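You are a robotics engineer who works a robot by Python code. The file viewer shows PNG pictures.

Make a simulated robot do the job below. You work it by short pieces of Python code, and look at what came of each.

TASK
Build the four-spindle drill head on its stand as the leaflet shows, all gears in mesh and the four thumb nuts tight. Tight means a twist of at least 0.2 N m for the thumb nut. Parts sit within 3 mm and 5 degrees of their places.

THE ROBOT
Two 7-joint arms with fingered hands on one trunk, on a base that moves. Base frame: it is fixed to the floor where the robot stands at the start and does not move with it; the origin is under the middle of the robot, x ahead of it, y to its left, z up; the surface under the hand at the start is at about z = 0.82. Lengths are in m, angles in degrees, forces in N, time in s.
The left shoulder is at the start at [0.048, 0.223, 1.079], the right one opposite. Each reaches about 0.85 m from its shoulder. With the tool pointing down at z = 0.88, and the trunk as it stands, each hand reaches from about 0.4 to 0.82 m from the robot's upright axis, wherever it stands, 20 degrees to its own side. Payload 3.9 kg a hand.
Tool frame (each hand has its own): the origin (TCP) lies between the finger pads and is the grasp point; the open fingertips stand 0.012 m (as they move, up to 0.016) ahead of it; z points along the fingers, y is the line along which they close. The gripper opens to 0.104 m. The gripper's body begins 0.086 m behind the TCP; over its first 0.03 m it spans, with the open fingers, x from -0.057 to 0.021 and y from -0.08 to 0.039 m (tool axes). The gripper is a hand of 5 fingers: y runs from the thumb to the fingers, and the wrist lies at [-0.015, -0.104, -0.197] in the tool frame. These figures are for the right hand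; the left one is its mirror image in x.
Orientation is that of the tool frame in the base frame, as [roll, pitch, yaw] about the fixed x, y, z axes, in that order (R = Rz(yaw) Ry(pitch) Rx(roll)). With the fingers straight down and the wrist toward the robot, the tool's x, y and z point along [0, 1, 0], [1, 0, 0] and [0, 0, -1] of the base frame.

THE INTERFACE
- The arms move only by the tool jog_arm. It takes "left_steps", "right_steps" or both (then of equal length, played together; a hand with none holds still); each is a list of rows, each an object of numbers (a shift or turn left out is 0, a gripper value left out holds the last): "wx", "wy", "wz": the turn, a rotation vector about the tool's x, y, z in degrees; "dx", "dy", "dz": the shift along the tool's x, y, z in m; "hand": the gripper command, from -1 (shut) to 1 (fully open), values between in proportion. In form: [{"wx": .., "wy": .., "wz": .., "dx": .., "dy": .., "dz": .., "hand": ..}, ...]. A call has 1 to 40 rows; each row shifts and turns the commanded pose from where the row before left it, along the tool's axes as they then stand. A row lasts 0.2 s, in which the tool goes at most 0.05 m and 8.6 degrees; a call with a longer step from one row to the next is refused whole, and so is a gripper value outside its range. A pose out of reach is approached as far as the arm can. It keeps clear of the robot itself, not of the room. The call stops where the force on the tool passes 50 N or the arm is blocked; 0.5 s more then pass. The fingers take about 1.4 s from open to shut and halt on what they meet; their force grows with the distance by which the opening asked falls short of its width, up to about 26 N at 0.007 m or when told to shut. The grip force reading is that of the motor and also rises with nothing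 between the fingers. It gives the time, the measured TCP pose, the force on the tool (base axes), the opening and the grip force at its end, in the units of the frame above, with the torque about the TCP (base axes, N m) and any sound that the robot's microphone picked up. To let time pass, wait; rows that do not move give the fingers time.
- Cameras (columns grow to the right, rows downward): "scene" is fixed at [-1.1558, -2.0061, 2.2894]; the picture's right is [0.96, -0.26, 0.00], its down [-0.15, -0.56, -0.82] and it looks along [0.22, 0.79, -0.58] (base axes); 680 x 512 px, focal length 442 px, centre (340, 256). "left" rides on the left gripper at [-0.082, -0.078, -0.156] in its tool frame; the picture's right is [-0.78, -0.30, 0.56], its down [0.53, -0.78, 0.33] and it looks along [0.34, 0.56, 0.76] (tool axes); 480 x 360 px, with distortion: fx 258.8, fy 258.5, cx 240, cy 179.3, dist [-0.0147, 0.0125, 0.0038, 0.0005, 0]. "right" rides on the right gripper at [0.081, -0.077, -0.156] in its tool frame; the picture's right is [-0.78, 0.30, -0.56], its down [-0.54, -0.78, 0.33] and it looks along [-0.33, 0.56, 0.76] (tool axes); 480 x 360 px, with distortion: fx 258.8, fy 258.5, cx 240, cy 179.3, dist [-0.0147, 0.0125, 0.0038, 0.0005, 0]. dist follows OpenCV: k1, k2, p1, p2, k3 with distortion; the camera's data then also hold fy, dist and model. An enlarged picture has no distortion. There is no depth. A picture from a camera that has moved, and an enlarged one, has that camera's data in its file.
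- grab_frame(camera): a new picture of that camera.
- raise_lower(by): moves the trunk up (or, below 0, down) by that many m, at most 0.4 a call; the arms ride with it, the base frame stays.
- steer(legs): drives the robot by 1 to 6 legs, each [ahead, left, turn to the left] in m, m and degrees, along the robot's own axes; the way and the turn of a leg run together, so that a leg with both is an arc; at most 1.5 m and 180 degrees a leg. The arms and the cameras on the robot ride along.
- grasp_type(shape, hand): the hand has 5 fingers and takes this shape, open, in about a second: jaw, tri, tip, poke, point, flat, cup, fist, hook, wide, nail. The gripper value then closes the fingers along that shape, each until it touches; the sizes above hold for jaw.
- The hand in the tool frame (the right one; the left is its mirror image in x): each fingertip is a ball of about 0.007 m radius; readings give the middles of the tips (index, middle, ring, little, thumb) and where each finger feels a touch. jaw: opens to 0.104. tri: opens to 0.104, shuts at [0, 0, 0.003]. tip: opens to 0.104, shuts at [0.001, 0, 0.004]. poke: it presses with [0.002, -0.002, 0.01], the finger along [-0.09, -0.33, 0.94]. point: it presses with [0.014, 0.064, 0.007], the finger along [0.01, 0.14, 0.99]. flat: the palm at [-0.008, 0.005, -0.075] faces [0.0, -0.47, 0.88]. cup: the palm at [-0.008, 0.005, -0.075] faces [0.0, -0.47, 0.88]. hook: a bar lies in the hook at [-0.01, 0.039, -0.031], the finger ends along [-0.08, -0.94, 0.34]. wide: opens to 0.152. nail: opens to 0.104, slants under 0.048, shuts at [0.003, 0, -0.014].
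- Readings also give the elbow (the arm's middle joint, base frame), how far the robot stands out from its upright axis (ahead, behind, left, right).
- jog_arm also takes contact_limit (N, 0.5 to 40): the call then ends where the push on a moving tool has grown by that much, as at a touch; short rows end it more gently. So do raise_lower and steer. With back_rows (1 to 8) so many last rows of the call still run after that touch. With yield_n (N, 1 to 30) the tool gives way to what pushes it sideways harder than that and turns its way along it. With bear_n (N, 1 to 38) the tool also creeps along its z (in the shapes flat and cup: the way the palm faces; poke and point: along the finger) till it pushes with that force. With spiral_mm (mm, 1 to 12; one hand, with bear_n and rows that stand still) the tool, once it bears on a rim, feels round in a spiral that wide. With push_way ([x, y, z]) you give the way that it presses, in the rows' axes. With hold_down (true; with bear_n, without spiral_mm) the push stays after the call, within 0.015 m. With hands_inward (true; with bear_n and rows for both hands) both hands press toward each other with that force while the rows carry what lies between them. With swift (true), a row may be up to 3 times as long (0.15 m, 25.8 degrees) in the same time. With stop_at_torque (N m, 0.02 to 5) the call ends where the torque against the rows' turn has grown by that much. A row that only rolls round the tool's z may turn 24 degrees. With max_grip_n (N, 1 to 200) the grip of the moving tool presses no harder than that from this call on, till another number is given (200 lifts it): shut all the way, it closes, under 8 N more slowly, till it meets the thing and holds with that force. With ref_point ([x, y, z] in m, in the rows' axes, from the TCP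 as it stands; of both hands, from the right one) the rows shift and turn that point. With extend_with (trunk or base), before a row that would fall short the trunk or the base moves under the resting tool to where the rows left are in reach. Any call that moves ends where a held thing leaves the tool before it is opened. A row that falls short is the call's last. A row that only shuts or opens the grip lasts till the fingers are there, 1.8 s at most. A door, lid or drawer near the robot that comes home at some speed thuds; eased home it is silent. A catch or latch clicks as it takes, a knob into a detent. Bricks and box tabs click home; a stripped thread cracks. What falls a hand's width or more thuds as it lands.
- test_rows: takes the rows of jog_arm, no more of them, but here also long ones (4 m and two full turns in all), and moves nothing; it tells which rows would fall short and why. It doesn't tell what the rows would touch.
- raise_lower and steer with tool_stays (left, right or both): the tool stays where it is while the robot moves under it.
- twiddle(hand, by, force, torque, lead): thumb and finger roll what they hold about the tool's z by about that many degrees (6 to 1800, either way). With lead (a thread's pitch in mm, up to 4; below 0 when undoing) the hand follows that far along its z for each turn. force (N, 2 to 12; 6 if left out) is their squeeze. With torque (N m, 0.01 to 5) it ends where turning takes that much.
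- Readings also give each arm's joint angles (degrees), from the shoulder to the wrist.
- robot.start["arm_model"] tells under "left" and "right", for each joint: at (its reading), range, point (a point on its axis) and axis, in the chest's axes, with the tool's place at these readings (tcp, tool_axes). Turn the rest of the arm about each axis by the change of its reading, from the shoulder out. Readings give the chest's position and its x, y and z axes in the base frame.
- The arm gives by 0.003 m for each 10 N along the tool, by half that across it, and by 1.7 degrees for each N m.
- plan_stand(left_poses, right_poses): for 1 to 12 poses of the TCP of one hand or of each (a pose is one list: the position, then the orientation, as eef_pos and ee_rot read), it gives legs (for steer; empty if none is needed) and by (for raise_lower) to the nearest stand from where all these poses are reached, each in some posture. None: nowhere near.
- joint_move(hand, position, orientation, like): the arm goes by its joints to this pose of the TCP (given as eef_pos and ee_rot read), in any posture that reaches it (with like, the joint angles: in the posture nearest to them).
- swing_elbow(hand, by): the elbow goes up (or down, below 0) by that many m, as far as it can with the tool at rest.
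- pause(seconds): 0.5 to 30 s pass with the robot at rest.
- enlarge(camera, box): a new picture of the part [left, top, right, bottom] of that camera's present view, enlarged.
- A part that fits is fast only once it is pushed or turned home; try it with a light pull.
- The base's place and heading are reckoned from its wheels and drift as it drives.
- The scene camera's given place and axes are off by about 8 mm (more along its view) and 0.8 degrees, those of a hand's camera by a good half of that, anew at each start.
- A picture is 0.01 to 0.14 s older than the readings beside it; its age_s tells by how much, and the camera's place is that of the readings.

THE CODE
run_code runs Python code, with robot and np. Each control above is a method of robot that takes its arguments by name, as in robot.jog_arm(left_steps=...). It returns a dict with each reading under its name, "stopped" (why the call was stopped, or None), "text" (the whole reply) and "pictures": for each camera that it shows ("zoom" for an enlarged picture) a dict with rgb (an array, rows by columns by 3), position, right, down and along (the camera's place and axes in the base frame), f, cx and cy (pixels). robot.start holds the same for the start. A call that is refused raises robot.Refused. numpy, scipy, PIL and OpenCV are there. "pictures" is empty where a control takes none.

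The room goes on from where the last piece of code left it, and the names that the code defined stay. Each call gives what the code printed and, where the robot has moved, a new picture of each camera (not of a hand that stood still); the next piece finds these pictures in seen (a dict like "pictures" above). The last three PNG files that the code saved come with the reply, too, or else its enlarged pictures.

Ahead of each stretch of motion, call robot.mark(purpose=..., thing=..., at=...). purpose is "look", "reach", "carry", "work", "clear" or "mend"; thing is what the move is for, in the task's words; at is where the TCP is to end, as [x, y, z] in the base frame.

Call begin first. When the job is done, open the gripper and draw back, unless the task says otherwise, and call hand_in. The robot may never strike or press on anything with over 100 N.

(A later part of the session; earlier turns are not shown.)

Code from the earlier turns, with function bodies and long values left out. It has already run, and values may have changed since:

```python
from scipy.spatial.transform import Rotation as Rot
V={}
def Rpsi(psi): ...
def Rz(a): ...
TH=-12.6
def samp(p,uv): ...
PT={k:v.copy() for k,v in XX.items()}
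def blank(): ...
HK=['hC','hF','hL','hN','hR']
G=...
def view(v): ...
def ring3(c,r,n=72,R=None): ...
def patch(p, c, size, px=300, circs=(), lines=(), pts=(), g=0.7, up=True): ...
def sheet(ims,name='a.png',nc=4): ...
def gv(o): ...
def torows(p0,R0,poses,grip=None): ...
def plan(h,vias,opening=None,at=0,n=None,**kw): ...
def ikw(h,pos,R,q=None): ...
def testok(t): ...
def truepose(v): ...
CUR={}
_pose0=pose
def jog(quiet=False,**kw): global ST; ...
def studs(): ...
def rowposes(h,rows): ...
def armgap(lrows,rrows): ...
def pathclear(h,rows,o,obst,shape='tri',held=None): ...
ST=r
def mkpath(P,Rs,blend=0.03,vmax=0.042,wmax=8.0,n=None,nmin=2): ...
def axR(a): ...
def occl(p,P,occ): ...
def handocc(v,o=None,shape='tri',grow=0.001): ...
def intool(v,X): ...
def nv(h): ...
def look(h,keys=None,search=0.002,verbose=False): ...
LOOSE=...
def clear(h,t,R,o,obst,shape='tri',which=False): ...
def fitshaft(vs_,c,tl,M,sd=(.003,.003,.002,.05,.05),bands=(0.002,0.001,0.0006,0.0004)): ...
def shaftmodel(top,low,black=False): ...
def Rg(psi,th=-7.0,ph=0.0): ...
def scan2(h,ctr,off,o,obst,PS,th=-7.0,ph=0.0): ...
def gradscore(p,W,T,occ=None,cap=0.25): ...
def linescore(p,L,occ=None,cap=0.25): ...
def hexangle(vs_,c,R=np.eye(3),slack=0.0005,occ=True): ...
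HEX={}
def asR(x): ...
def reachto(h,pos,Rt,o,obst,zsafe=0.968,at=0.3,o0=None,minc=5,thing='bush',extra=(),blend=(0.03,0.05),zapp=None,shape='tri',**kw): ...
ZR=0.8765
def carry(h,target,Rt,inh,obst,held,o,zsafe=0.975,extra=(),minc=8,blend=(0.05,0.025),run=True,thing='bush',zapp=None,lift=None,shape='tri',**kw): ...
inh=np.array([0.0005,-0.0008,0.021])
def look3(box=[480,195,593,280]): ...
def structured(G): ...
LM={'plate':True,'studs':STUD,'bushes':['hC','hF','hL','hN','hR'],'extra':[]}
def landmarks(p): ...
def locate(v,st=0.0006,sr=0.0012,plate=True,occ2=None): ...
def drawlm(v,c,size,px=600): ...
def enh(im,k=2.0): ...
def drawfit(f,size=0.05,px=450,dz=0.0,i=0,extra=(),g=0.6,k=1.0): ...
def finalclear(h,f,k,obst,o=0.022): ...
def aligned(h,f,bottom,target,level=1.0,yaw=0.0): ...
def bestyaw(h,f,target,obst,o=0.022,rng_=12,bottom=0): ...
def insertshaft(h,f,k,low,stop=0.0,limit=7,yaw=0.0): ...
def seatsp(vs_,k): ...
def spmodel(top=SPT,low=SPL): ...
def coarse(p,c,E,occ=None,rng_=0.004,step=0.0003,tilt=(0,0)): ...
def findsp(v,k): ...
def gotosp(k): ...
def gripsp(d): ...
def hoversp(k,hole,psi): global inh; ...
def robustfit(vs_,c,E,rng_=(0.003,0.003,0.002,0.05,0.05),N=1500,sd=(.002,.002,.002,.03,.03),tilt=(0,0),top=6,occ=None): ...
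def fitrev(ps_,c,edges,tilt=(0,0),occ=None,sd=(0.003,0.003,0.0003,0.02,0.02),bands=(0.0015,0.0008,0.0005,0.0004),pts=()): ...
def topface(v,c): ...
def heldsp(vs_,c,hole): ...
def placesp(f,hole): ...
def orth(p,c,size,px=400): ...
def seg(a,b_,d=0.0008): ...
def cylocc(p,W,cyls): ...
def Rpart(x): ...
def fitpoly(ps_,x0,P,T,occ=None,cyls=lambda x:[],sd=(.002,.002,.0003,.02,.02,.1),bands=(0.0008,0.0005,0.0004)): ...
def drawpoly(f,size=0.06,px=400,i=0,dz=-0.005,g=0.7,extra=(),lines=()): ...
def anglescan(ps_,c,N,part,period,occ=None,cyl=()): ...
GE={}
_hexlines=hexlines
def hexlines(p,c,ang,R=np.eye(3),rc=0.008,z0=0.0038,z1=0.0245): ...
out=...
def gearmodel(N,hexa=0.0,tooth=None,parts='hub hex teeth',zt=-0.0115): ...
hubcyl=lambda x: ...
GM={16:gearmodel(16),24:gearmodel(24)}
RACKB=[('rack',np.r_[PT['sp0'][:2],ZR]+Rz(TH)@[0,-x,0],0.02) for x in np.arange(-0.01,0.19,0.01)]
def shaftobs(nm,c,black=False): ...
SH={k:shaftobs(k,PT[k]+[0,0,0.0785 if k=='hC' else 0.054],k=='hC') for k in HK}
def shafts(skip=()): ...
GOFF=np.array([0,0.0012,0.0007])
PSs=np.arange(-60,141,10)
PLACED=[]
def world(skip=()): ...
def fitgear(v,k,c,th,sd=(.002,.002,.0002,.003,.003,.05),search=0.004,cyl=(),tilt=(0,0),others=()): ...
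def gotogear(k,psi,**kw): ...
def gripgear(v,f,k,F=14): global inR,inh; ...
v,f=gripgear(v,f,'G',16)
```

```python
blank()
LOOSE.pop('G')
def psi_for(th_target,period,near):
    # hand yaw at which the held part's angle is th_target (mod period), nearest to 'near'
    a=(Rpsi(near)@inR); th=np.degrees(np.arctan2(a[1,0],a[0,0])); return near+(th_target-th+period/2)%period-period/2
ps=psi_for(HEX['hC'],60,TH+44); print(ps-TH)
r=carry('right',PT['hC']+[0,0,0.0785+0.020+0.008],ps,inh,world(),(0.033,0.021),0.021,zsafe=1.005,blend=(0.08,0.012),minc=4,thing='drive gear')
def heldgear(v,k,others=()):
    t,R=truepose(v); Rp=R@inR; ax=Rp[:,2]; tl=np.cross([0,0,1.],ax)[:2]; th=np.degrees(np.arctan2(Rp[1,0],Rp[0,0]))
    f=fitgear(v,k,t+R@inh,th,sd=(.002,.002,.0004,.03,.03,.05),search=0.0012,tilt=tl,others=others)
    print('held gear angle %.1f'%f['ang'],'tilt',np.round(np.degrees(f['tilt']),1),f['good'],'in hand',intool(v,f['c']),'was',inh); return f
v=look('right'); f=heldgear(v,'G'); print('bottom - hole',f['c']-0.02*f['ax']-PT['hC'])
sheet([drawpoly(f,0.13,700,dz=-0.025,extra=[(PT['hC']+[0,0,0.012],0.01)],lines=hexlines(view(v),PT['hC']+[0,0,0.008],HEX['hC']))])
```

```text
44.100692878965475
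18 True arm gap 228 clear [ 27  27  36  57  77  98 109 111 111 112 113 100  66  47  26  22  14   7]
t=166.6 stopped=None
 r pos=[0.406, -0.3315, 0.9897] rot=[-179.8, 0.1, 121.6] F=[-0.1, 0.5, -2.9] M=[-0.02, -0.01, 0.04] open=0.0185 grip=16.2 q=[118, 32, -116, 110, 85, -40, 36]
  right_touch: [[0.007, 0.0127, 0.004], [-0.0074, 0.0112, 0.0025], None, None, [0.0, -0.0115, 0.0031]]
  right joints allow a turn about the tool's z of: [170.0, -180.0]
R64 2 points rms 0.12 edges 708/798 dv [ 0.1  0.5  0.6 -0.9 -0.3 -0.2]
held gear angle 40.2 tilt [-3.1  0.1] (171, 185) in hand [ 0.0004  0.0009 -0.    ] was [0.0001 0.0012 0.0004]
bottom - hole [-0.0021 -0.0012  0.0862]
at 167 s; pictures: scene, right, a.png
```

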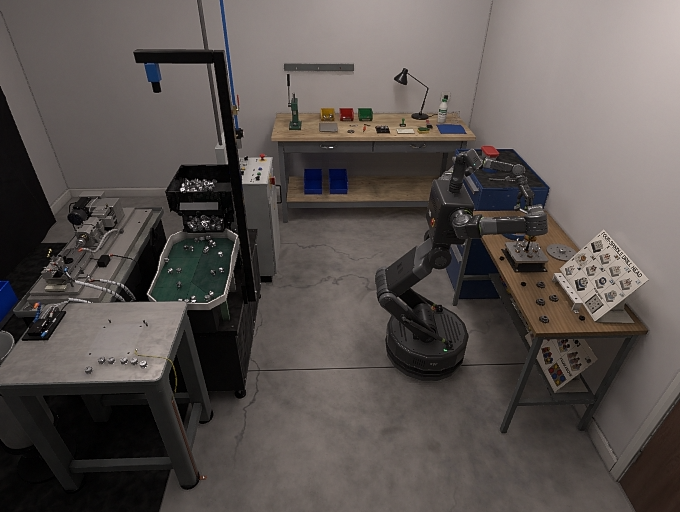

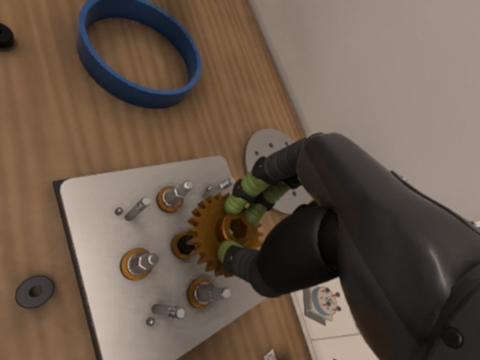

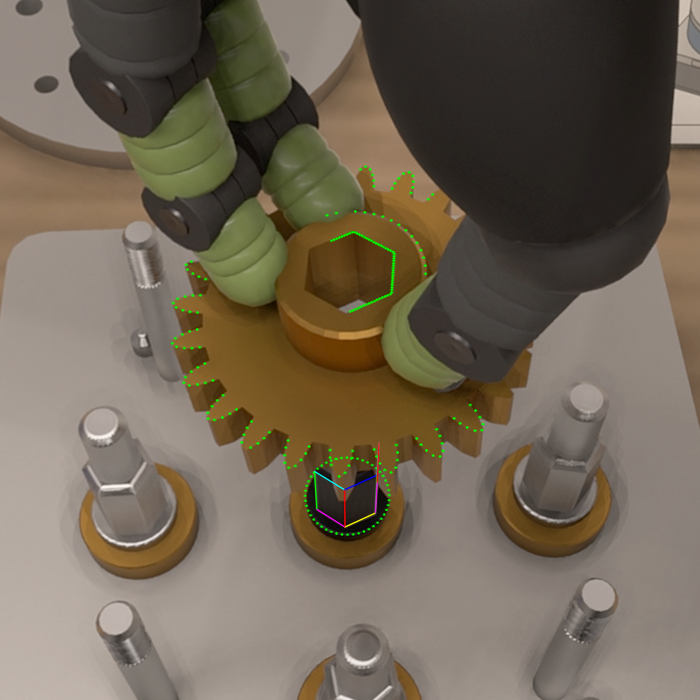

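```python
blank()
def pose(h,r=None):
    t,R=CUR[h][0] if (r is None and h in CUR) else _pose0(h,r)
    F=np.array((r or ST)[h+'_force'])
    if F[2]>2.5: t=t-R@((R.T@F)*[0.00015,0.00015,0.0003])
    return t,R
def lowergear(f,k,ang,zb_top,zb_end,limit=None):
    y=(ang-f['ang']+30)%60-30; t0,R0=pose('right'); z0=(f['c']-0.02*f['ax']-PT[k])[2]
    t1,R1=aligned('right',f,-0.02,PT[k]+[0,0,min(zb_top,z0-0.0003)],yaw=y); t2,_=aligned('right',f,-0.02,PT[k]+[0,0,zb_end],yaw=y)
    ps_=mkpath([t0,t1],[R0,R1],vmax=0.01,wmax=4.0)+mkpath([t1,t2],[R1,R1],vmax=0.014)
    rows=torows(t0,R0,ps_); print('turn %.1f'%y,'rows',len(rows),'clear',pathclear('right',rows,0.021,studs()+shafts([k])))
    return jog(right_steps=rows,**({} if limit is None else dict(contact_limit=limit)))
robot.mark(purpose='carry',thing='drive gear',at=list(map(float,PT['hC']+[0,0,0.033])))
r=lowergear(f,'hC',HEX['hC'],0.083,0.040)
v=look('right'); vl=look('left'); f=heldgear(v,'G',[vl]); print('bottom - hole',f['c']-0.02*f['ax']-PT['hC'])
BTOP=[(0.0048,-0.0014,(-80,80)),('side',0.0048,-0.003,-0.016)]
fb=fitrev(view(v),PT['hC']+[0,0,0.0785],BTOP,occ=None,sd=(.001,.001,.0002,.005,.005),bands=(0.001,0.0005)); print('black top',fb['c']-PT['hC'],fb['good'])
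sheet([drawpoly(f,0.09,600,dz=-0.005),drawpoly(f,0.09,600,i=1,dz=-0.02,lines=hexlines(view(vl),PT['hC']+[0,0,0.008],HEX['hC']))])
```

```text
turn 0.5 rows 9 clear [48 47 46 44 38 30 23 20 19]
t=168.9 stopped=None
 r pos=[0.4079, -0.3332, 0.9441] rot=[178.4, -2.5, 122.2] F=[0.1, -0.1, -2.3] M=[-0.02, 0.01, 0.02] open=0.0182 grip=15.6 q=[113, 33, -119, 109, 78, -33, 39]
  right_touch: [[0.0065, 0.0131, 0.0039], [-0.007, 0.012, 0.0039], None, None, [-0.0006, -0.012, 0.0032]]
  right joints allow a turn about the tool's z of: [170.0, 0.0]
R65 1 points rms 0.12 edges 550/630 dv [-0.5  1.   0.  -0.3 -0.1 -0.1]
L66 7 points rms 0.10 edges 520/593 dv [-0.   0.7  0.4 -0.2 -0.7  0.2]
held gear angle 41.0 tilt [0.8 1.4] (185, 235) in hand [0.0004 0.001  0.0002] was [0.0001 0.0012 0.0004]
bottom - hole [0.0001 0.0003 0.04  ]
black top [ 0.0005 -0.0001  0.0785] (42, 58)
at 169 s; pictures: scene, right, a.png
```

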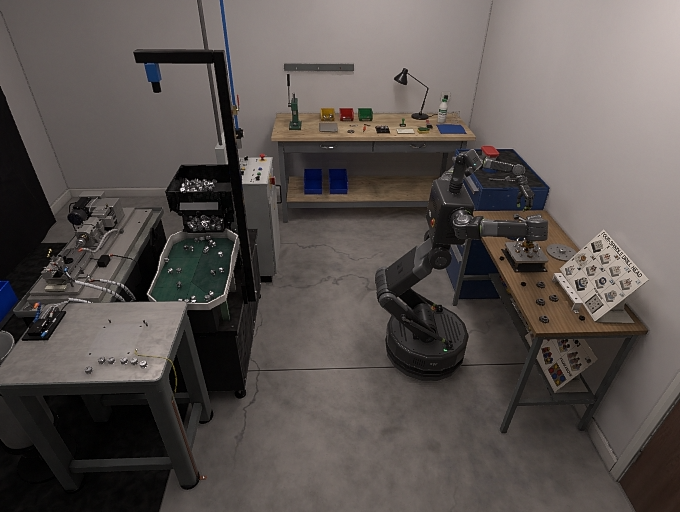

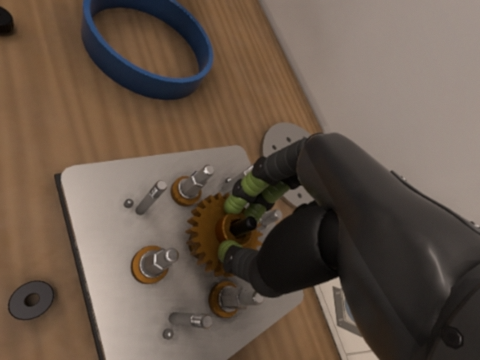

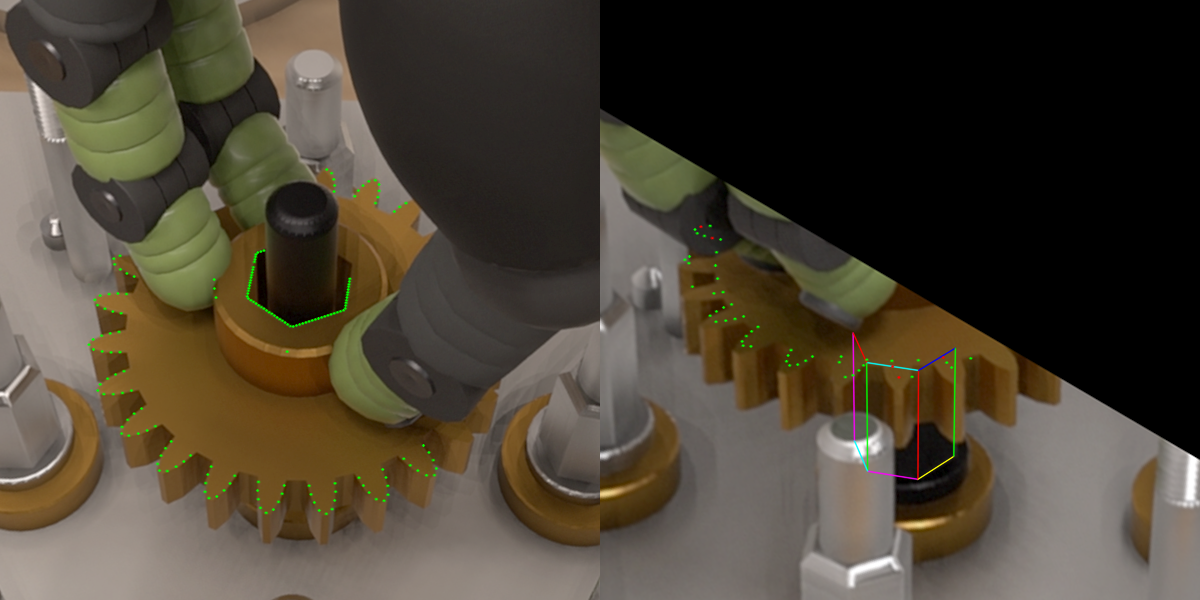

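```python
blank()
def slidegear(f,k,ang,zb_end,limit=6,level=0.8,xy=(0,0),check=True):
    y=(ang-f['ang']+30)%60-30; t0,R0=pose('right'); z0=(f['c']-0.02*f['ax']-PT[k])[2]
    t1,R1=aligned('right',f,-0.02,PT[k]+[xy[0],xy[1],z0-0.002],yaw=y,level=level); t2=t1-[0,0,z0-0.002-zb_end]; n=int(np.ceil((z0-0.002-zb_end)/0.005))
    rows=torows(t0,R0,[(t1,R1)]+[(t1+(t2-t1)*(i+1)/n,R1) for i in range(n)]); pc=pathclear('right',rows,0.021,studs()+shafts([k])); print('turn %.1f'%y,'clear',pc)
    if check: assert pc.min()>=2
    return jog(right_steps=rows,contact_limit=limit)
r=slidegear(f,'hC',HEX['hC'],0.0125,xy=(0.0002,0))
v=look('right'); vl=look('left'); f=heldgear(v,'G',[vl]); print('bottom - hole',f['c']-0.02*f['ax']-PT['hC'])
sheet([drawpoly(f,0.09,500,dz=-0.005),drawpoly(f,0.09,500,i=1,dz=-0.01)])
```

```text
turn -0.3 clear [18 17 15 14 13 12 10]
t=170.9 stopped=None
 r pos=[0.4073, -0.3321, 0.9187] rot=[177.4, -1.2, 122.1] F=[-2.2, 0.4, 1.9] M=[-0.05, 0.06, 0.03] open=0.0188 grip=15.7 q=[109, 33, -119, 110, 69, -32, 44]
  right_touch: [[0.0063, 0.0117, 0.0049], [-0.0071, 0.0127, 0.0042], None, None, [0.0001, -0.0131, 0.0029]]
  right joints allow a turn about the tool's z of: [150.0, 0.0]
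R67 0 points rms 0.00 edges 484/576 dv [-0.5  0.7 -0.6 -1.   0.2 -0.3]
L68 7 points rms 0.09 edges 510/580 dv [-0.   0.7  0.5 -0.1 -0.8  0.2]
held gear angle 40.1 tilt [1.4 0.5] (231, 315) in hand [-0.0004  0.001   0.0008] was [0.0001 0.0012 0.0004]
bottom - hole [0.0006 0.     0.0139]
at 171 s; pictures: scene, right, a.png
```

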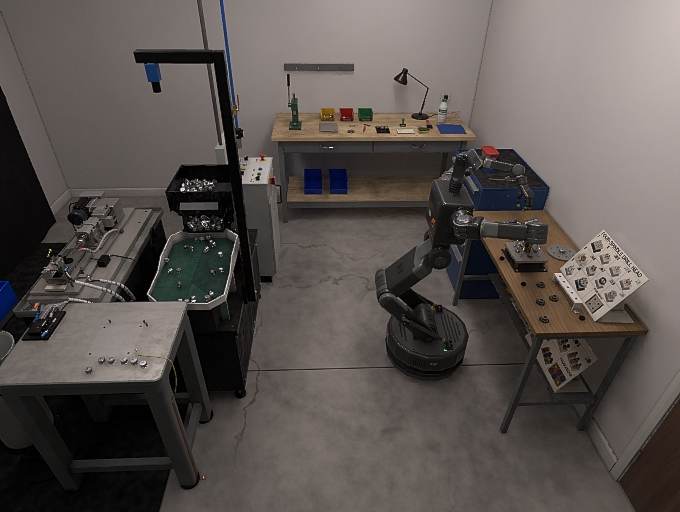

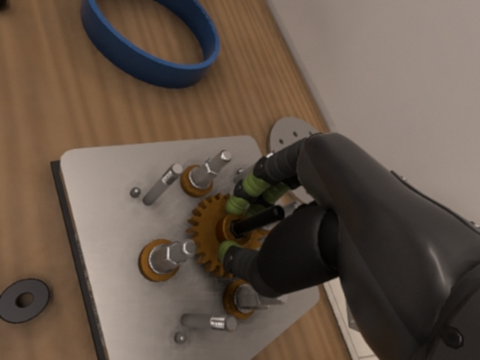

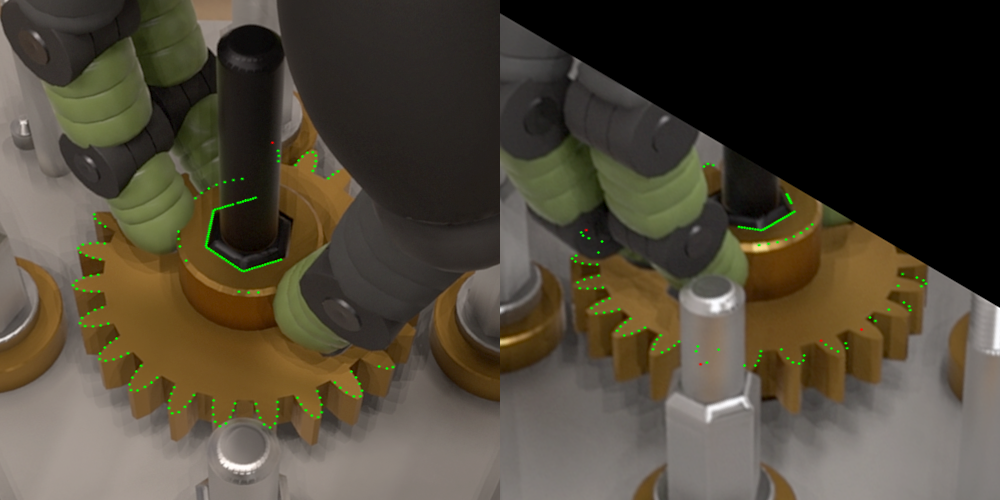

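```python
blank()
robot.mark(purpose='clear',thing='drive gear',at=list(map(float,PT['hC']+[0,0,0.034])))
r=jog(right_steps=[dict(hand=gv(0.034))])
v=look('right'); vl=look('left')
def seatgear(vs_,k,hole,th,z=0.032):
    cyl=[(PT[j]+[0,0,0.0785 if j=='hC' else 0.054],0.0055,0.044 if j=='hC' else 0.02) for j in HK]+[(PT[j]+[0,0,0.0345],0.0085,0.023) for j in HK if j!=hole]
    f=fitgear(vs_[0],k,PT[hole]+[0,0,z],th,sd=(.0006,.0006,.002,.02,.02,.05),search=0.002,cyl=cyl,others=vs_[1:]); print(k,'hub top - plate',np.round(1000*(f['c']-PT[hole]),1),'angle %.1f'%f['ang'],np.round(np.degrees(f['tilt']),1),f['good']); return f
f=seatgear([v,vl],'G','hC',40.3)
sheet([drawpoly(f,0.09,500,dz=-0.005),drawpoly(f,0.09,500,i=1,dz=-0.01)])
```

```text
t=173.2 stopped=None
 r pos=[0.4071, -0.3324, 0.9192] rot=[177.4, -1.1, 122.0] F=[0.3, 0.8, 1.7] M=[0.02, 0.01, -0.01] open=0.0358 grip=0.0 q=[109, 33, -119, 110, 69, -33, 44]
  left_mean force: [-0.01, 0.14, 0.06]
  right_mean force: [-0.04, 0.18, -0.01]
  right_touch: [None, None, None, None, [0.0034, -0.0301, 0.0123]]
  right joints allow a turn about the tool's z of: [150.0, -10.0]
R69 0 points rms 0.00 edges 486/582 dv [-0.5  0.7 -0.6 -0.9  0.3 -0.4]
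L70 7 points rms 0.10 edges 509/571 dv [-0.1  0.7  0.5 -0.2 -0.8  0.3]
G hub top - plate [ 1.7 -0.3 32.4] angle 40.1 [-0.4  0.4] (164, 286)
at 173 s; pictures: scene, right, a.png
```

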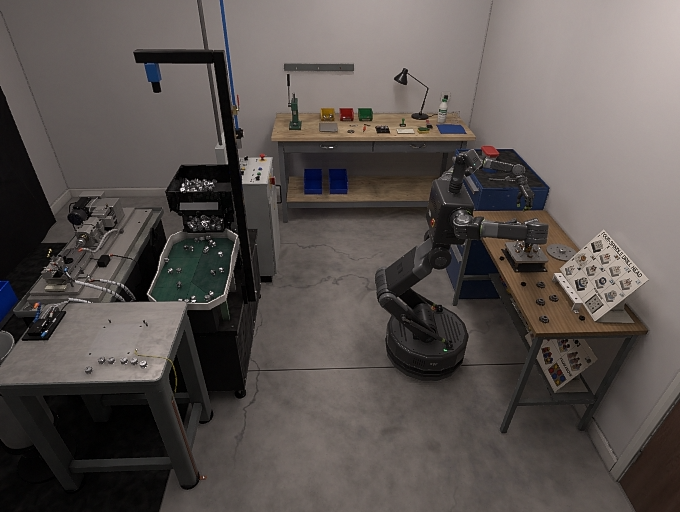

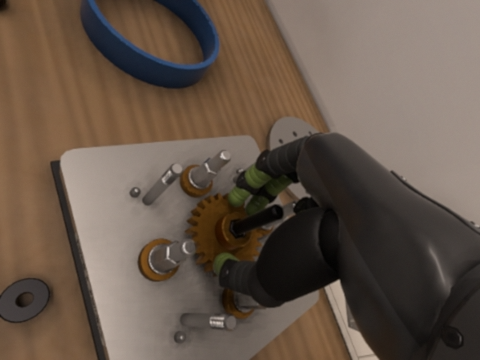

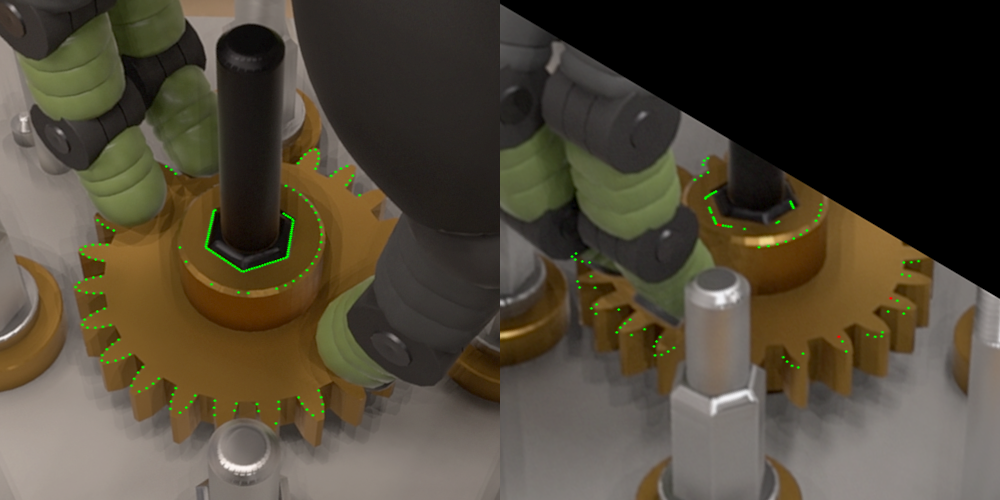

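```python
blank()
f=seatgear([v,vl],'G','hC',40.1,z=0.034); fG=f
def tiplines(p,x,N,zs):
    R=Rpart(x); rp=N*0.00125; L=[]
    for k in range(N):
        Rk=R@Rz((11.25 if N==16 else 0)+360*k/N); d=(p['position']-x[:3])[:2]; 
        if Rk[:2,0]@d/np.linalg.norm(d)>0.6:
            for z in zs: L.append(np.array([x[:3]+Rk@[rp+0.0022,-0.0007,z],x[:3]+Rk@[rp+0.0022,0.0007,z]]))
    return L
f62=fitgear('R62','G',[0.3257,-0.8023,0.8416],15.0,search=0)
for nm,ff,x in(('R62',f62,'R62'),('R69',fG,v),('L70',fG,vl)):
    p=view(x); zs=np.arange(-0.026,-0.008,0.00025); sc=np.array([linescore(p,tiplines(p,ff['x'],24,[z]),cap=0.5)[0] for z in zs]); pk=[i for i in range(1,len(zs)-1) if sc[i]>sc[i-1] and sc[i]>=sc[i+1]]
    print(nm,[(round(zs[i]*1000,2),round(float(sc[i]),1)) for i in sorted(pk,key=lambda i:-sc[i])[:3]])
p=view('L61'); c=PT['hL']
sheet([patch(view('R58'),PT['hN']+[0,0,0.012],0.03,500,circs=[(PT['hN']+[0.0005,-0.0004,z],0.01) for z in(0.008,0.012,0.014)]),patch(view('L38'),PT['hC']+[0,0,0.02],0.04,500,circs=[(PT['hC']+[0,0,z],0.01) for z in(0.008,0.012,0.014)]+[(PT['hC']+[0,0,0.0345],0.005)]),drawpoly(fG,0.08,500,i=1,dz=-0.012,lines=tiplines(view(vl),fG['x'],24,[-0.02]))])
```

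```text
G hub top - plate [ 0.6 -0.4 33.9] angle 40.1 [0.1 0.6] (248, 334)
R62 [(np.float64(-22.5), 10.5), (np.float64(-12.5), 7.7), (np.float64(-14.25), 4.0)]
R69 [(np.float64(-22.0), 9.4), (np.float64(-12.0), 6.4), (np.float64(-19.5), 5.8)]
L70 [(np.float64(-21.75), 7.8), (np.float64(-12.25), 7.6), (np.float64(-20.25), 6.8)]
at 173 s; pictures: a.png
```

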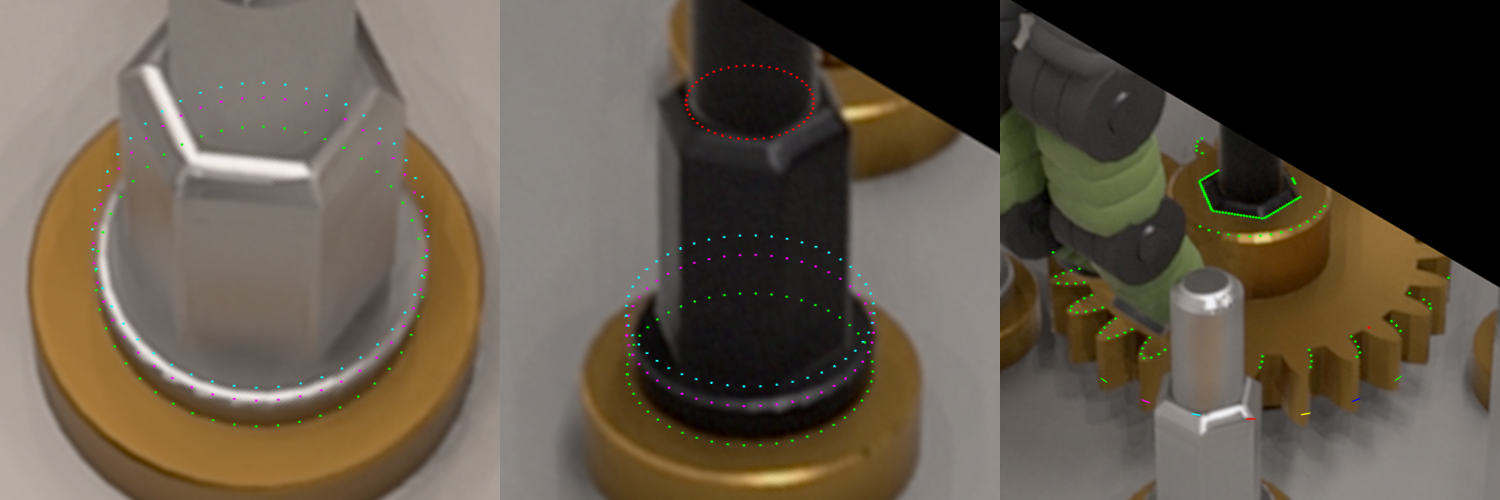

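```python
blank()
import itertools
GH=0.022; ZB=0.8195
GM={16:gearmodel(16,zt=-0.012),24:gearmodel(24,zt=-0.012)}; hubcyl=lambda x:[(x[:3],0.0134,0.012)]
PLACED=[('G',PT['hC']+[0,0,0.034],0.013)]
THG=40.1; TS=np.degrees(G['stand'][3])
def meshang(thG): return (2.5*TS+180-1.5*thG)%22.5
def wrap(a,p): return (a+p/2)%p-p/2
print('mesh',meshang(THG))
PSs=np.arange(-60,141,5); print('psi',' '.join('%3d'%a for a in PSs))
for k in('hF','hL','hN','hR'):
    for up in(0.001,0.005):
        print(k,' '.join('%3d'%(1000*clear('right',PT[k]+[0,0,0.034+up]-Rpsi(TH+a)@GOFF,Rpsi(TH+a),0.032,studs()+shafts([k])+PLACED)) for a in PSs))
PLACE={'hF':[41],'hL':[47],'hN':[-40,38],'hR':[-48,50]}
opt={}
for g_ in('g0','g1','g2','g3'):
    for k in PLACE:
        L=[]
        for pp in PLACE[k]:
            for j in range(3):
                th=HEX[k]+60*j; turn=wrap(meshang(THG)-th,22.5); pk=wrap(pp-(th+turn-GE[g_]['th'])-20,180)+20; R=Rpsi(TH+pk); t=PT[g_]-R@GOFF
                cl=clear('right',t,R,0.042,world([g_])); s_=ikw('right',t,R); mg=s_[2] if s_[1]<.002 else -1
                if cl>0.006 and mg>15 and -45<pk<80: L.append((abs(turn)+abs(pp-pk)/20+(3 if (k,pp)==('hN',38) else 0),round(turn,1),pp,round(pk,1),round(cl*1000),round(mg),round(th,1)))
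        opt[g_,k]=sorted(L)
best=sorted((sum(opt[g_,k][0][0] if opt[g_,k] else 99 for g_,k in zip(('g0','g1','g2','g3'),pm)),pm) for pm in itertools.permutations(PLACE))
for c_,pm in best[:3]: print(round(c_,1),[(g_,k,tuple(map(float,opt[g_,k][0][1:]))) for g_,k in zip(('g0','g1','g2','g3'),pm)])
```

```text
mesh 20.65068142813422
psi -60 -55 -50 -45 -40 -35 -30 -25 -20 -15 -10  -5   0   5  10  15  20  25  30  35  40  45  50  55  60  65  70  75  80  85  90  95 100 105 110 115 120 125 130 135 140
hF   1   4   6   6   6   7   7   5   1  -1  -3  -5  -6  -6  -5  -3   0   2   5   9  11  11   8   4   1  -1  -4  -6  -7  -7  -6  -4  -1  -2  -3  -3  -2   0   2   4   6
hF   1   5   8   9  10  10   8   5   2   0  -3  -5  -6  -5  -4  -2   0   3   6   9  12  11   8   4   1  -1  -4  -6  -7  -7  -6  -3   0  -1  -2  -2  -1   0   2   5   8
hL   2   4   3   2   2   0  -2  -3  -4  -4  -3  -3  -6  -7  -7  -6  -4  -1   1   4   6   6   6   7   7   5   1  -1  -3  -5  -6  -6  -5  -3   0   2   5   9  11  11   8
hL   2   5   4   3   2   0  -1  -2  -2  -1   0  -3  -6  -7  -7  -6  -3  -1   1   5   8   9  10  10   8   5   2   0  -3  -5  -6  -5  -4  -2   0   3   6   9  12  11   8
hN  -2   0   2   4   6   5   2   0  -2  -3  -3  -1   0  -1  -3  -3  -2   0   2   4   3   2   2   0  -2  -3  -4  -4  -3  -3  -6  -7  -7  -6  -4  -1   1   4   6   6   6
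hN  -1   0   2   5   8   5   2   0  -2  -3  -3  -1   0  -1  -3  -3  -2   0   2   5   4   3   2   0  -1  -2  -2  -1   0  -3  -6  -7  -7  -6  -3  -1   1   5   8   9  10
hR   5   9  11  11   8   4   1  -1  -4  -6  -7  -7  -6  -4  -1  -2  -3  -3  -2   0   2   4   6   5   2   0  -2  -3  -3  -1   0  -1  -3  -3  -2   0   2   4   3   2   2
hR   6   9  12  11   8   4   1  -1  -4  -6  -7  -7  -6  -3   0  -1  -2  -2  -1   0   2   5   8   5   2   0  -2  -3  -3  -1   0  -1  -3  -3  -2   0   2   5   4   3   2
16.8 [('g0', 'hR', (-0.5, -48.0, -14.4, 24.0, 29.0, 66.2)), ('g1', 'hF', (-2.7, 41.0, 5.0, 28.0, 31.0, 0.9)), ('g2', 'hN', (1.9, 38.0, 41.7, 7.0, 59.0, 176.2)), ('g3', 'hL', (-4.9, 47.0, 48.1, 67.0, 38.0, 138.1))]
16.8 [('g0', 'hR', (-0.5, -48.0, -14.4, 24.0, 29.0, 66.2)), ('g1', 'hN', (1.9, 38.0, 2.0, 28.0, 30.0, 176.2)), ('g2', 'hF', (-2.7, 41.0, 44.7, 8.0, 58.0, 0.9)), ('g3', 'hL', (-4.9, 47.0, 48.1, 67.0, 38.0, 138.1))]
17.2 [('g0', 'hR', (-0.5, -48.0, -14.4, 24.0, 29.0, 66.2)), ('g1', 'hL', (-4.9, 47.0, 56.0, 30.0, 53.0, 138.1)), ('g2', 'hF', (-2.7, 41.0, 44.7, 8.0, 58.0, 0.9)), ('g3', 'hN', (-5.6, -40.0, -16.4, 93.0, 38.0, 116.2))]
at 173 s; pictures: a.png
```

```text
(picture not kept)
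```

```python
blank()
LM['bushes']=['hF','hL','hN','hR']
GOFF=np.array([0,0.0012,0.0004])
v,f,d=gotogear('g3',TH+48.1)
im=drawpoly(f,0.065,450)
v,f=gripgear(v,f,'g3',13)
sheet([im,drawpoly(f,0.065,450)])
```

```text
19 True arm gap 232 clear [  5   8  13  14  22  38  49  79 108 111 106  97  93  89  90  96  80  71  68]
t=178.2 stopped=None
 r pos=[0.2139, -0.788, 0.8402] rot=[179.8, -0.2, 125.3] F=[0.3, 0.1, -1.0] M=[0.0, 0.02, -0.04] open=0.0392 grip=0.0 q=[96, 84, -116, 77, 136, -54, -80]
  right joints allow a turn about the tool's z of: [40.0, -110.0]
R71 0 points rms 0.00 edges - dv [0. 0. 0. 0. 0. 0.]
g3 [ 0.2138 -0.7879  0.8411] angle 134.7 (138, 233) in tool [0.0001 0.0009 0.0003]
move [ 0.0001 -0.0003 -0.0007]
t=180.4 stopped=None
 r pos=[0.2109, -0.787, 0.8418] rot=[179.8, -0.2, 125.3] F=[-0.5, -0.5, 0.1] M=[-0.03, 0.0, 0.01] open=0.0207 grip=9.2 q=[96, 85, -116, 77, 136, -54, -80]
  right_touch: [[0.0059, 0.0099, 0.0039], [-0.0059, 0.009, 0.0024], None, None, [0.0011, -0.0161, 0.003]]
  right joints allow a turn about the tool's z of: [40.0, -110.0]
[[ 0.0082  0.0154  0.0039]
 [-0.0087  0.0127  0.0027]
 [ 0.0004 -0.0198  0.0024]]
R72 0 points rms 0.00 edges - dv [0. 0. 0. 0. 0. 0.]
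held [ 0.2149 -0.7872  0.8412] angle 135.5 [-0.9 -0. ] (76, 133) in hand [-0.0012  0.0035 -0.0002]
at 180 s; pictures: scene, right, a.png
```

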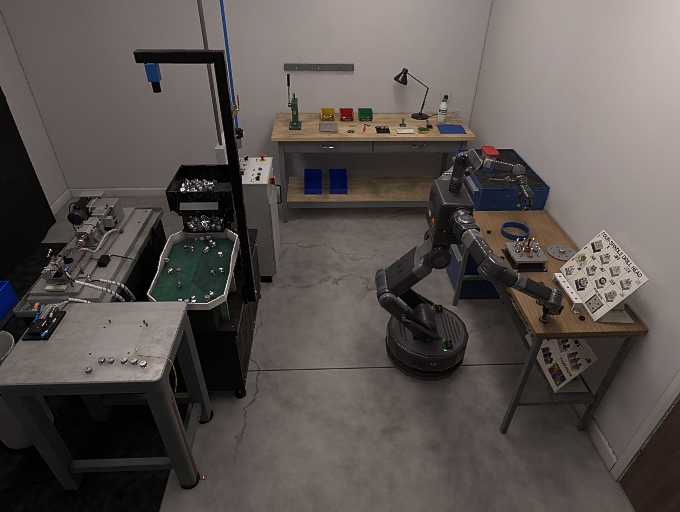

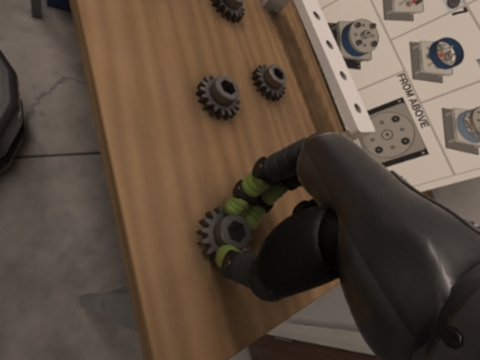

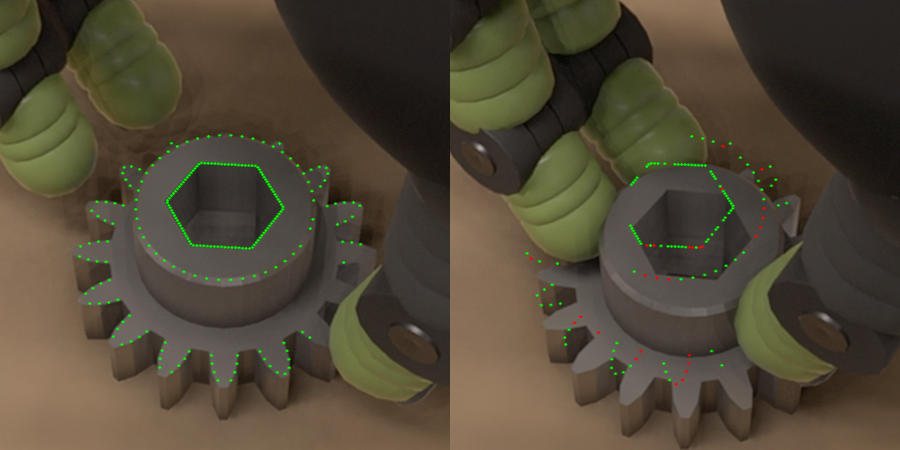

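```python
blank()
f=fitgear(v,'g3',[0.2138,-0.7879,0.8411],134.7,search=0.006,sd=(.002,.002,.0003,.02,.02,.08)); t,R=truepose(v); inh=intool(v,f['c']); inR=R.T@Rpart(f['x'])
print('held',f['c'],'angle %.1f'%f['ang'],np.round(np.degrees(f['tilt']),1),f['good'],'in hand',inh)
def predicted(h,rows,tt=None):
    tt=tt or robot.test_rows(**{h+'_steps':rows}); key=[k for k in tt if k.startswith(h+' fingertips')][0]
    t,R=rowposes(h,rows)[-1]; return (np.array(tt[key])-(t+np.array(ST[h+'_fingertips'])@R.T))
print(np.round(1000*predicted('right',[dict(dz=-0.001)]),1))
for tg in([0.42,-0.28,0.96],[0.35,-0.55,1.1],[0.3,-0.6,0.9]):
    rows=plan('right',[(tg,None)]); print(tg,np.round(1000*predicted('right',rows).mean(0),1))
print(pose('right')[0],_pose0('right')[0],Rot.from_matrix(pose('right')[1]).as_euler('xyz',degrees=True),ST['right_ee_rot'])
sheet([drawpoly(f,0.065,450)])
```

```text
held [ 0.2093 -0.7885  0.8414] angle 133.2 [ 0.1 -0.7] (166, 180) in hand [ 0.001  -0.0018 -0.0005]
[[-0.2  0.6  1.8]
 [-0.8  2.   1.7]
 [ 0.   1.3  2.1]
 [-0.6  2.   2.5]
 [ 0.   0.3  1.5]]
[0.42, -0.28, 0.96] [-0.9  2.4 -1.1]
[0.35, -0.55, 1.1] [0.1 2.6 0.9]
[0.3, -0.6, 0.9] [-0.7  1.6  0.9]
[ 0.2114 -0.7882  0.841 ] [ 0.2109 -0.787   0.8418] [179.8157  -0.1905 125.2865] [179.8, -0.2, 125.3]
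at 180 s; pictures: scene, a.png
```

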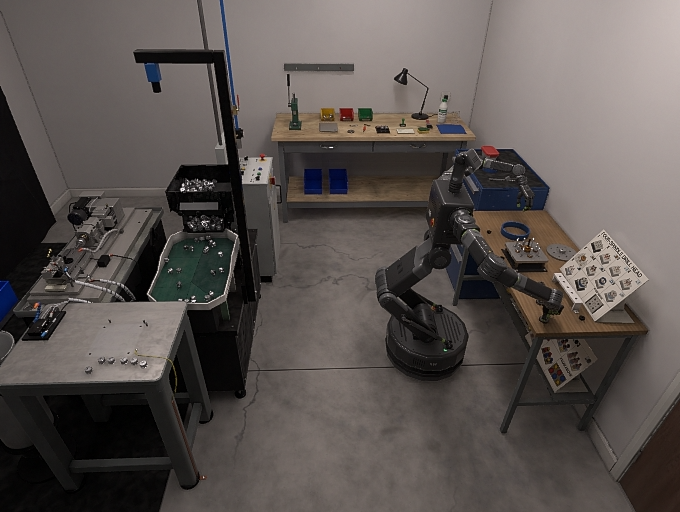

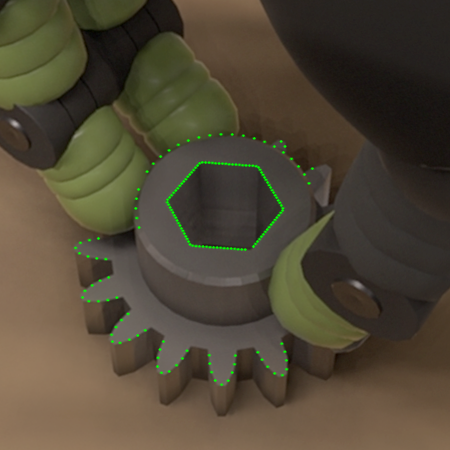

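```python
blank()
def planfix(h,vias,nfix=2,**kw):
    near=predicted(h,[dict(dz=-0.0005)]).mean(0); rows=plan(h,vias,**kw); err=predicted(h,rows).mean(0)-near
    if np.linalg.norm(err)>0.008: err*=0
    vias=list(vias[:-nfix])+[(np.array(p)-err,R) for p,R in vias[-nfix:]]; print('drift',np.round(err*1000,1)); return plan(h,vias,**kw)
def reachto(h,pos,Rt,o,obst,zsafe=0.968,at=0.3,o0=None,minc=5,thing='bush',extra=(),blend=(0.03,0.05),zapp=None,shape='tri',**kw):
    t,R=pose(h); pos=np.array(pos); Rt=asR(Rt)
    vias=[([t[0],t[1],max(zsafe,t[2]+0.002)],None)]+list(extra)+[([pos[0],pos[1],zapp or zsafe],Rt),(pos,None)]
    kw=dict(opening=o,at=at,blend=[blend[0]]+[0.05]*len(extra)+[blend[1]],**kw); rows=plan(h,vias,**kw)
    k=int(at*len(rows)); o0=ST[h+'_opening'] if o0 is None else o0
    pc=np.r_[pathclear(h,rows,o0,obst,shape)[:k],pathclear(h,rows,o,obst,shape)[k:]]; ag=armgap(rows,None) if h=='left' else armgap(None,rows)
    rows=planfix(h,vias,**kw); tt=robot.test_rows(**{h+'_steps':rows})
    print(len(rows),testok(tt) or tt['text'],'arm gap',ag.min(),'clear',pc)
    assert testok(tt) and pc.min()>=minc and ag.min()>15
    robot.mark(purpose='reach',thing=thing,at=list(map(float,pos))); return jog(**{h+'_steps':rows})
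def carry(h,target,Rt,inh,obst,held,o,zsafe=0.975,extra=(),minc=8,blend=(0.05,0.025),run=True,thing='bush',zapp=None,lift=None,shape='tri',**kw):
    t,R=pose(h); Rt=asR(Rt); tg=np.array(target)-Rt@inh; rv=Rot.from_matrix(Rt@R.T).as_rotvec(); an=np.linalg.norm(rv)
    if lift: first=[([t[0],t[1],t[2]+lift],None),([t[0],t[1],zsafe],Rot.from_rotvec(rv*min(0.2,0.3/max(an,1e-6))).as_matrix()@R)]; bl=[0.005,blend[0]]
    else: first=[([t[0],t[1],zsafe],Rot.from_rotvec(rv*min(0.2,0.35/max(an,1e-6))).as_matrix()@R)]; bl=[blend[0]]
    vias=first+list(extra)+[([tg[0],tg[1],zapp or zsafe],Rt),(tg,None)]; bl+=[0.05]*len(extra)+[blend[1]]
    rows=plan(h,vias,blend=bl,**kw); pc=pathclear(h,rows,o,obst,shape,held=held); ag=armgap(rows,None) if h=='left' else armgap(None,rows)
    rows=planfix(h,vias,blend=bl,**kw); tt=robot.test_rows(**{h+'_steps':rows})
    print(len(rows),testok(tt) or tt['text'],'arm gap',ag.min(),'clear',pc)
    assert testok(tt) and pc.min()>=minc and ag.min()>15
    if run:
        robot.mark(purpose='carry',thing=thing,at=list(map(float,tg))); return jog(**{h+'_steps':rows})
def heldgear(v,k,others=(),search=0.004):
    global inh,inR
    t,R=truepose(v); Rp=R@inR; ax=Rp[:,2]; tl=np.cross([0,0,1.],ax)[:2]; th=np.degrees(np.arctan2(Rp[1,0],Rp[0,0]))
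    f=fitgear(v,k,t+R@inh,th,sd=(.002,.002,.0004,.04,.04,.06),search=search,tilt=tl)
    f=fitgear(v,k,f['c'],f['ang'],sd=(.002,.002,.0004,.04,.04,.06),search=0,tilt=f['tilt'],others=others)
    print('held gear angle %.1f'%f['ang'],'tilt',np.round(np.degrees(f['tilt']),1),f['good'],'in hand',intool(v,f['c']),'was',inh); return f
an,q,im=hexangle(['R64','R65','R69','L70'],PT['hL']+[0,0,0.008]); print(an,q); HEX['hL']=an
def hovergear(k,hole,near):
    LOOSE.pop(k); ps=psi_for(HEX[hole],60,TH+near); print('yaw',ps-TH)
    r=carry('right',PT[hole]+[0,0,0.054+GH+0.008],ps,inh,world(),(0.023,0.023),0.021,zsafe=1.005,blend=(0.08,0.02),minc=3,thing='spindle gear')
    v=look('right'); vl=look('left'); f=heldgear(v,k); print('bottom - hole',f['c']-GH*f['ax']-PT[hole]); return v,vl,f
v,vl,f=hovergear('g3','hL',50)
sheet([drawpoly(f,0.11,660,dz=-0.025,lines=hexlines(view(v),PT['hL']+[0,0,0.008],HEX['hL'])),np.vstack([np.hstack(im[:2]),np.hstack(im[2:])])])
```

```text
17.03284658149393 1.2393556015006482
yaw 51.692876587714075
drift [-0.4  0.6 -1.6]
20 True arm gap 177 clear [ 75  79  89 105 127 141 141 141 141 143 142 122  85  53  39  20  20  16  14   7]
t=185.7 stopped=None
 r pos=[0.4196, -0.2815, 0.9676] rot=[-179.8, 0.2, 129.0] F=[0.3, -0.1, -0.3] M=[-0.02, 0.0, -0.02] open=0.0174 grip=12.5 q=[111, 26, -110, 104, 85, -41, 30]
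  right_touch: [[0.0062, 0.0103, 0.0037], [-0.0073, 0.0091, 0.0046], None, None, [-0.0001, -0.0144, 0.0029]]
  right joints allow a turn about the tool's z of: [170.0, -170.0]
R73 2 points rms 0.62 edges 422/518 dv [ 0.4 -0.   0.8 -0.5  0.6 -2.9]
L74 7 points rms 0.09 edges 463/529 dv [ 0.   1.2  0.5  0.5 -0.9  1.6]
held gear angle 136.5 tilt [0.4 1.5] (99, 106) in hand [ 0.0005 -0.002  -0.0006] was [ 0.001  -0.0018 -0.0005]
bottom - hole [-0.0009 -0.0004  0.0618]
at 186 s; pictures: scene, right, a.png
```

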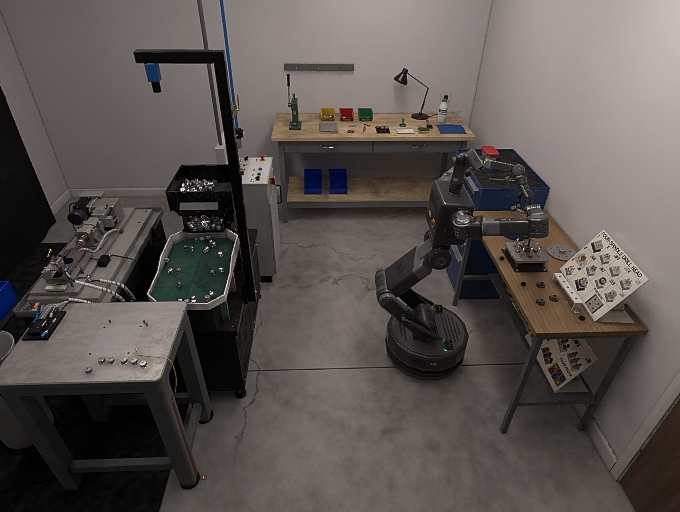

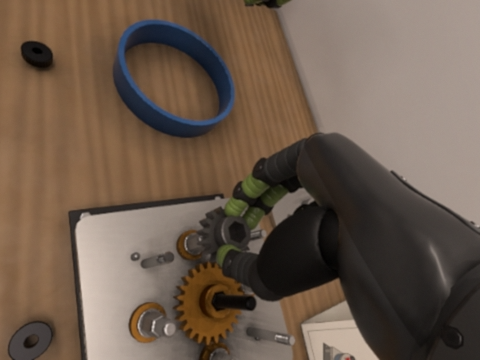

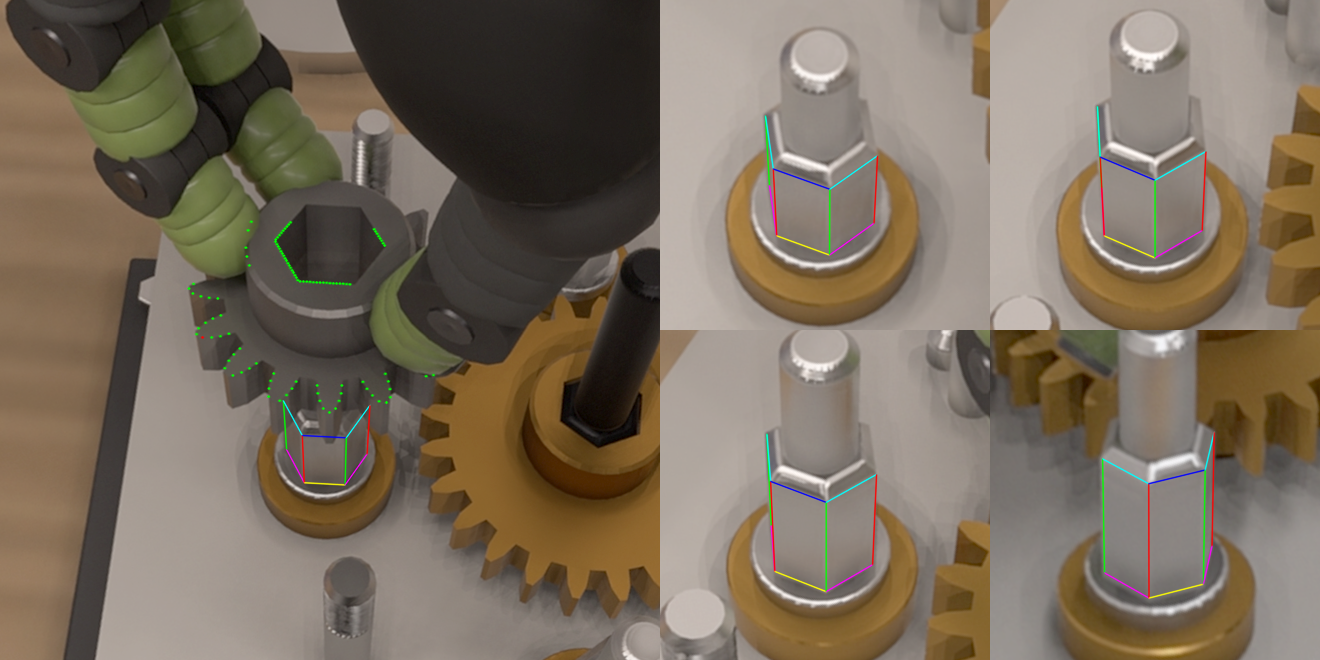

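```python
blank()
GEARS={}
def cyls_all(skip=()):
    return [(PT[j]+[0,0,0.0785 if j=='hC' else 0.054],0.0055,0.044 if j=='hC' else 0.02) for j in HK]+[(PT[j]+[0,0,0.0345],0.0085,0.023) for j in HK if j not in skip]+[(PT[j],0.0045,0.06) for j in('sFL','sNL','sNR','sFR')]
def seatgear(vs_,k,hole,th,z=0.034,extra=(),sdz=0.0015):
    cyl=cyls_all([hole])+[(PT[j]+[0,0,0.034],0.0134,0.012) for j in list(GEARS)+['hC'] if j!=hole]+list(extra); N=GE[k]['N']; p=view(vs_[0]); P,T=GM[N]; oc=handocc(vs_[0]); c=PT[hole]+[0,0,z]; samp(p,np.zeros((1,2)))
    best=(-1,th)
    for a in th+np.arange(-6,6.1,0.5):
        R=Rz(a); W=c+P@R.T; ok=~occl(p,W,oc)&~cylocc(p,W,hubcyl(c)+cyl)
        for dx in(-0.0005,0,0.0005):
            for dy in(-0.0005,0,0.0005):
                s_=gradscore(p,W[ok]+[dx,dy,0],(T@R.T)[ok])[0]/max(ok.sum(),1)
                if s_>best[0]: best=(s_,a)
    f=fitgear(vs_[0],k,c,best[1],sd=(.0006,.0006,sdz,.02,.02,.05),search=0.0012,cyl=cyl,others=vs_[1:]); print(k,'on',hole,'hub top - plate',np.round(1000*(f['c']-PT[hole]),1),'angle %.1f'%f['ang'],np.round(np.degrees(f['tilt']),1),f['good']); return f
def meshplan(f,hole,fG,up):
    hx=f['ang']+wrap(HEX[hole]-f['ang'],60); turn=wrap(meshang(fG['ang'])-hx,22.5); entry=hx+np.clip(turn*0.5,-1.5,1.5); z0=(f['c']-GH*f['ax']-PT[hole])[2]
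    print('hex %.1f mesh turn %.1f'%(hx,turn))
    def P(z,a): return aligned('right',f,-GH,PT[hole]+[0,0,z],yaw=a-f['ang'],level=0.8)
    t0,R0=pose('right'); a=P(min(z0-0.001,0.058),entry); b_=P(0.038,entry)
    fast=torows(t0,R0,mkpath([t0,a[0],b_[0]],[R0,a[1],b_[1]],blend=0.002,vmax=0.012,wmax=4.0))
    zs=[(0.034,entry),(0.030,entry),(0.027,(entry+hx+turn)/2),(0.025,hx+turn),(0.023,hx+turn),(0.020,hx+turn)]+[(z,hx+turn) for z in np.linspace(0.020,0.012+up,3)[1:]]
    slow=torows(*b_,[P(z,a_) for z,a_ in zs]); ob=studs()+shafts([hole])+PLACED
    print('clear',pathclear('right',fast+slow,0.021,ob),'open',clear('right',*P(0.012+up,hx+turn),0.031,ob,which=True))
    return fast,slow,hx+turn
fG=seatgear([v],'G','hC',THG,extra=[(f['c']-[0,0,0.012],0.023,0.01)],sdz=0.0002)
fast,slow,ang=meshplan(f,'hL',fG,0.003)
sheet([drawpoly(fG,0.09,500)])
```

```text
G on hC hub top - plate [ 0.7 -0.4 34.2] angle 39.9 [-0.1  0.2] (224, 247)
hex 137.0 mesh turn -3.6
clear [22 19 17 16 16 16 16 15 14 12 10  8] open (np.float64(0.0077), 'sFL', array([-0.025,  0.022, -0.038]))
at 186 s; pictures: a.png
```

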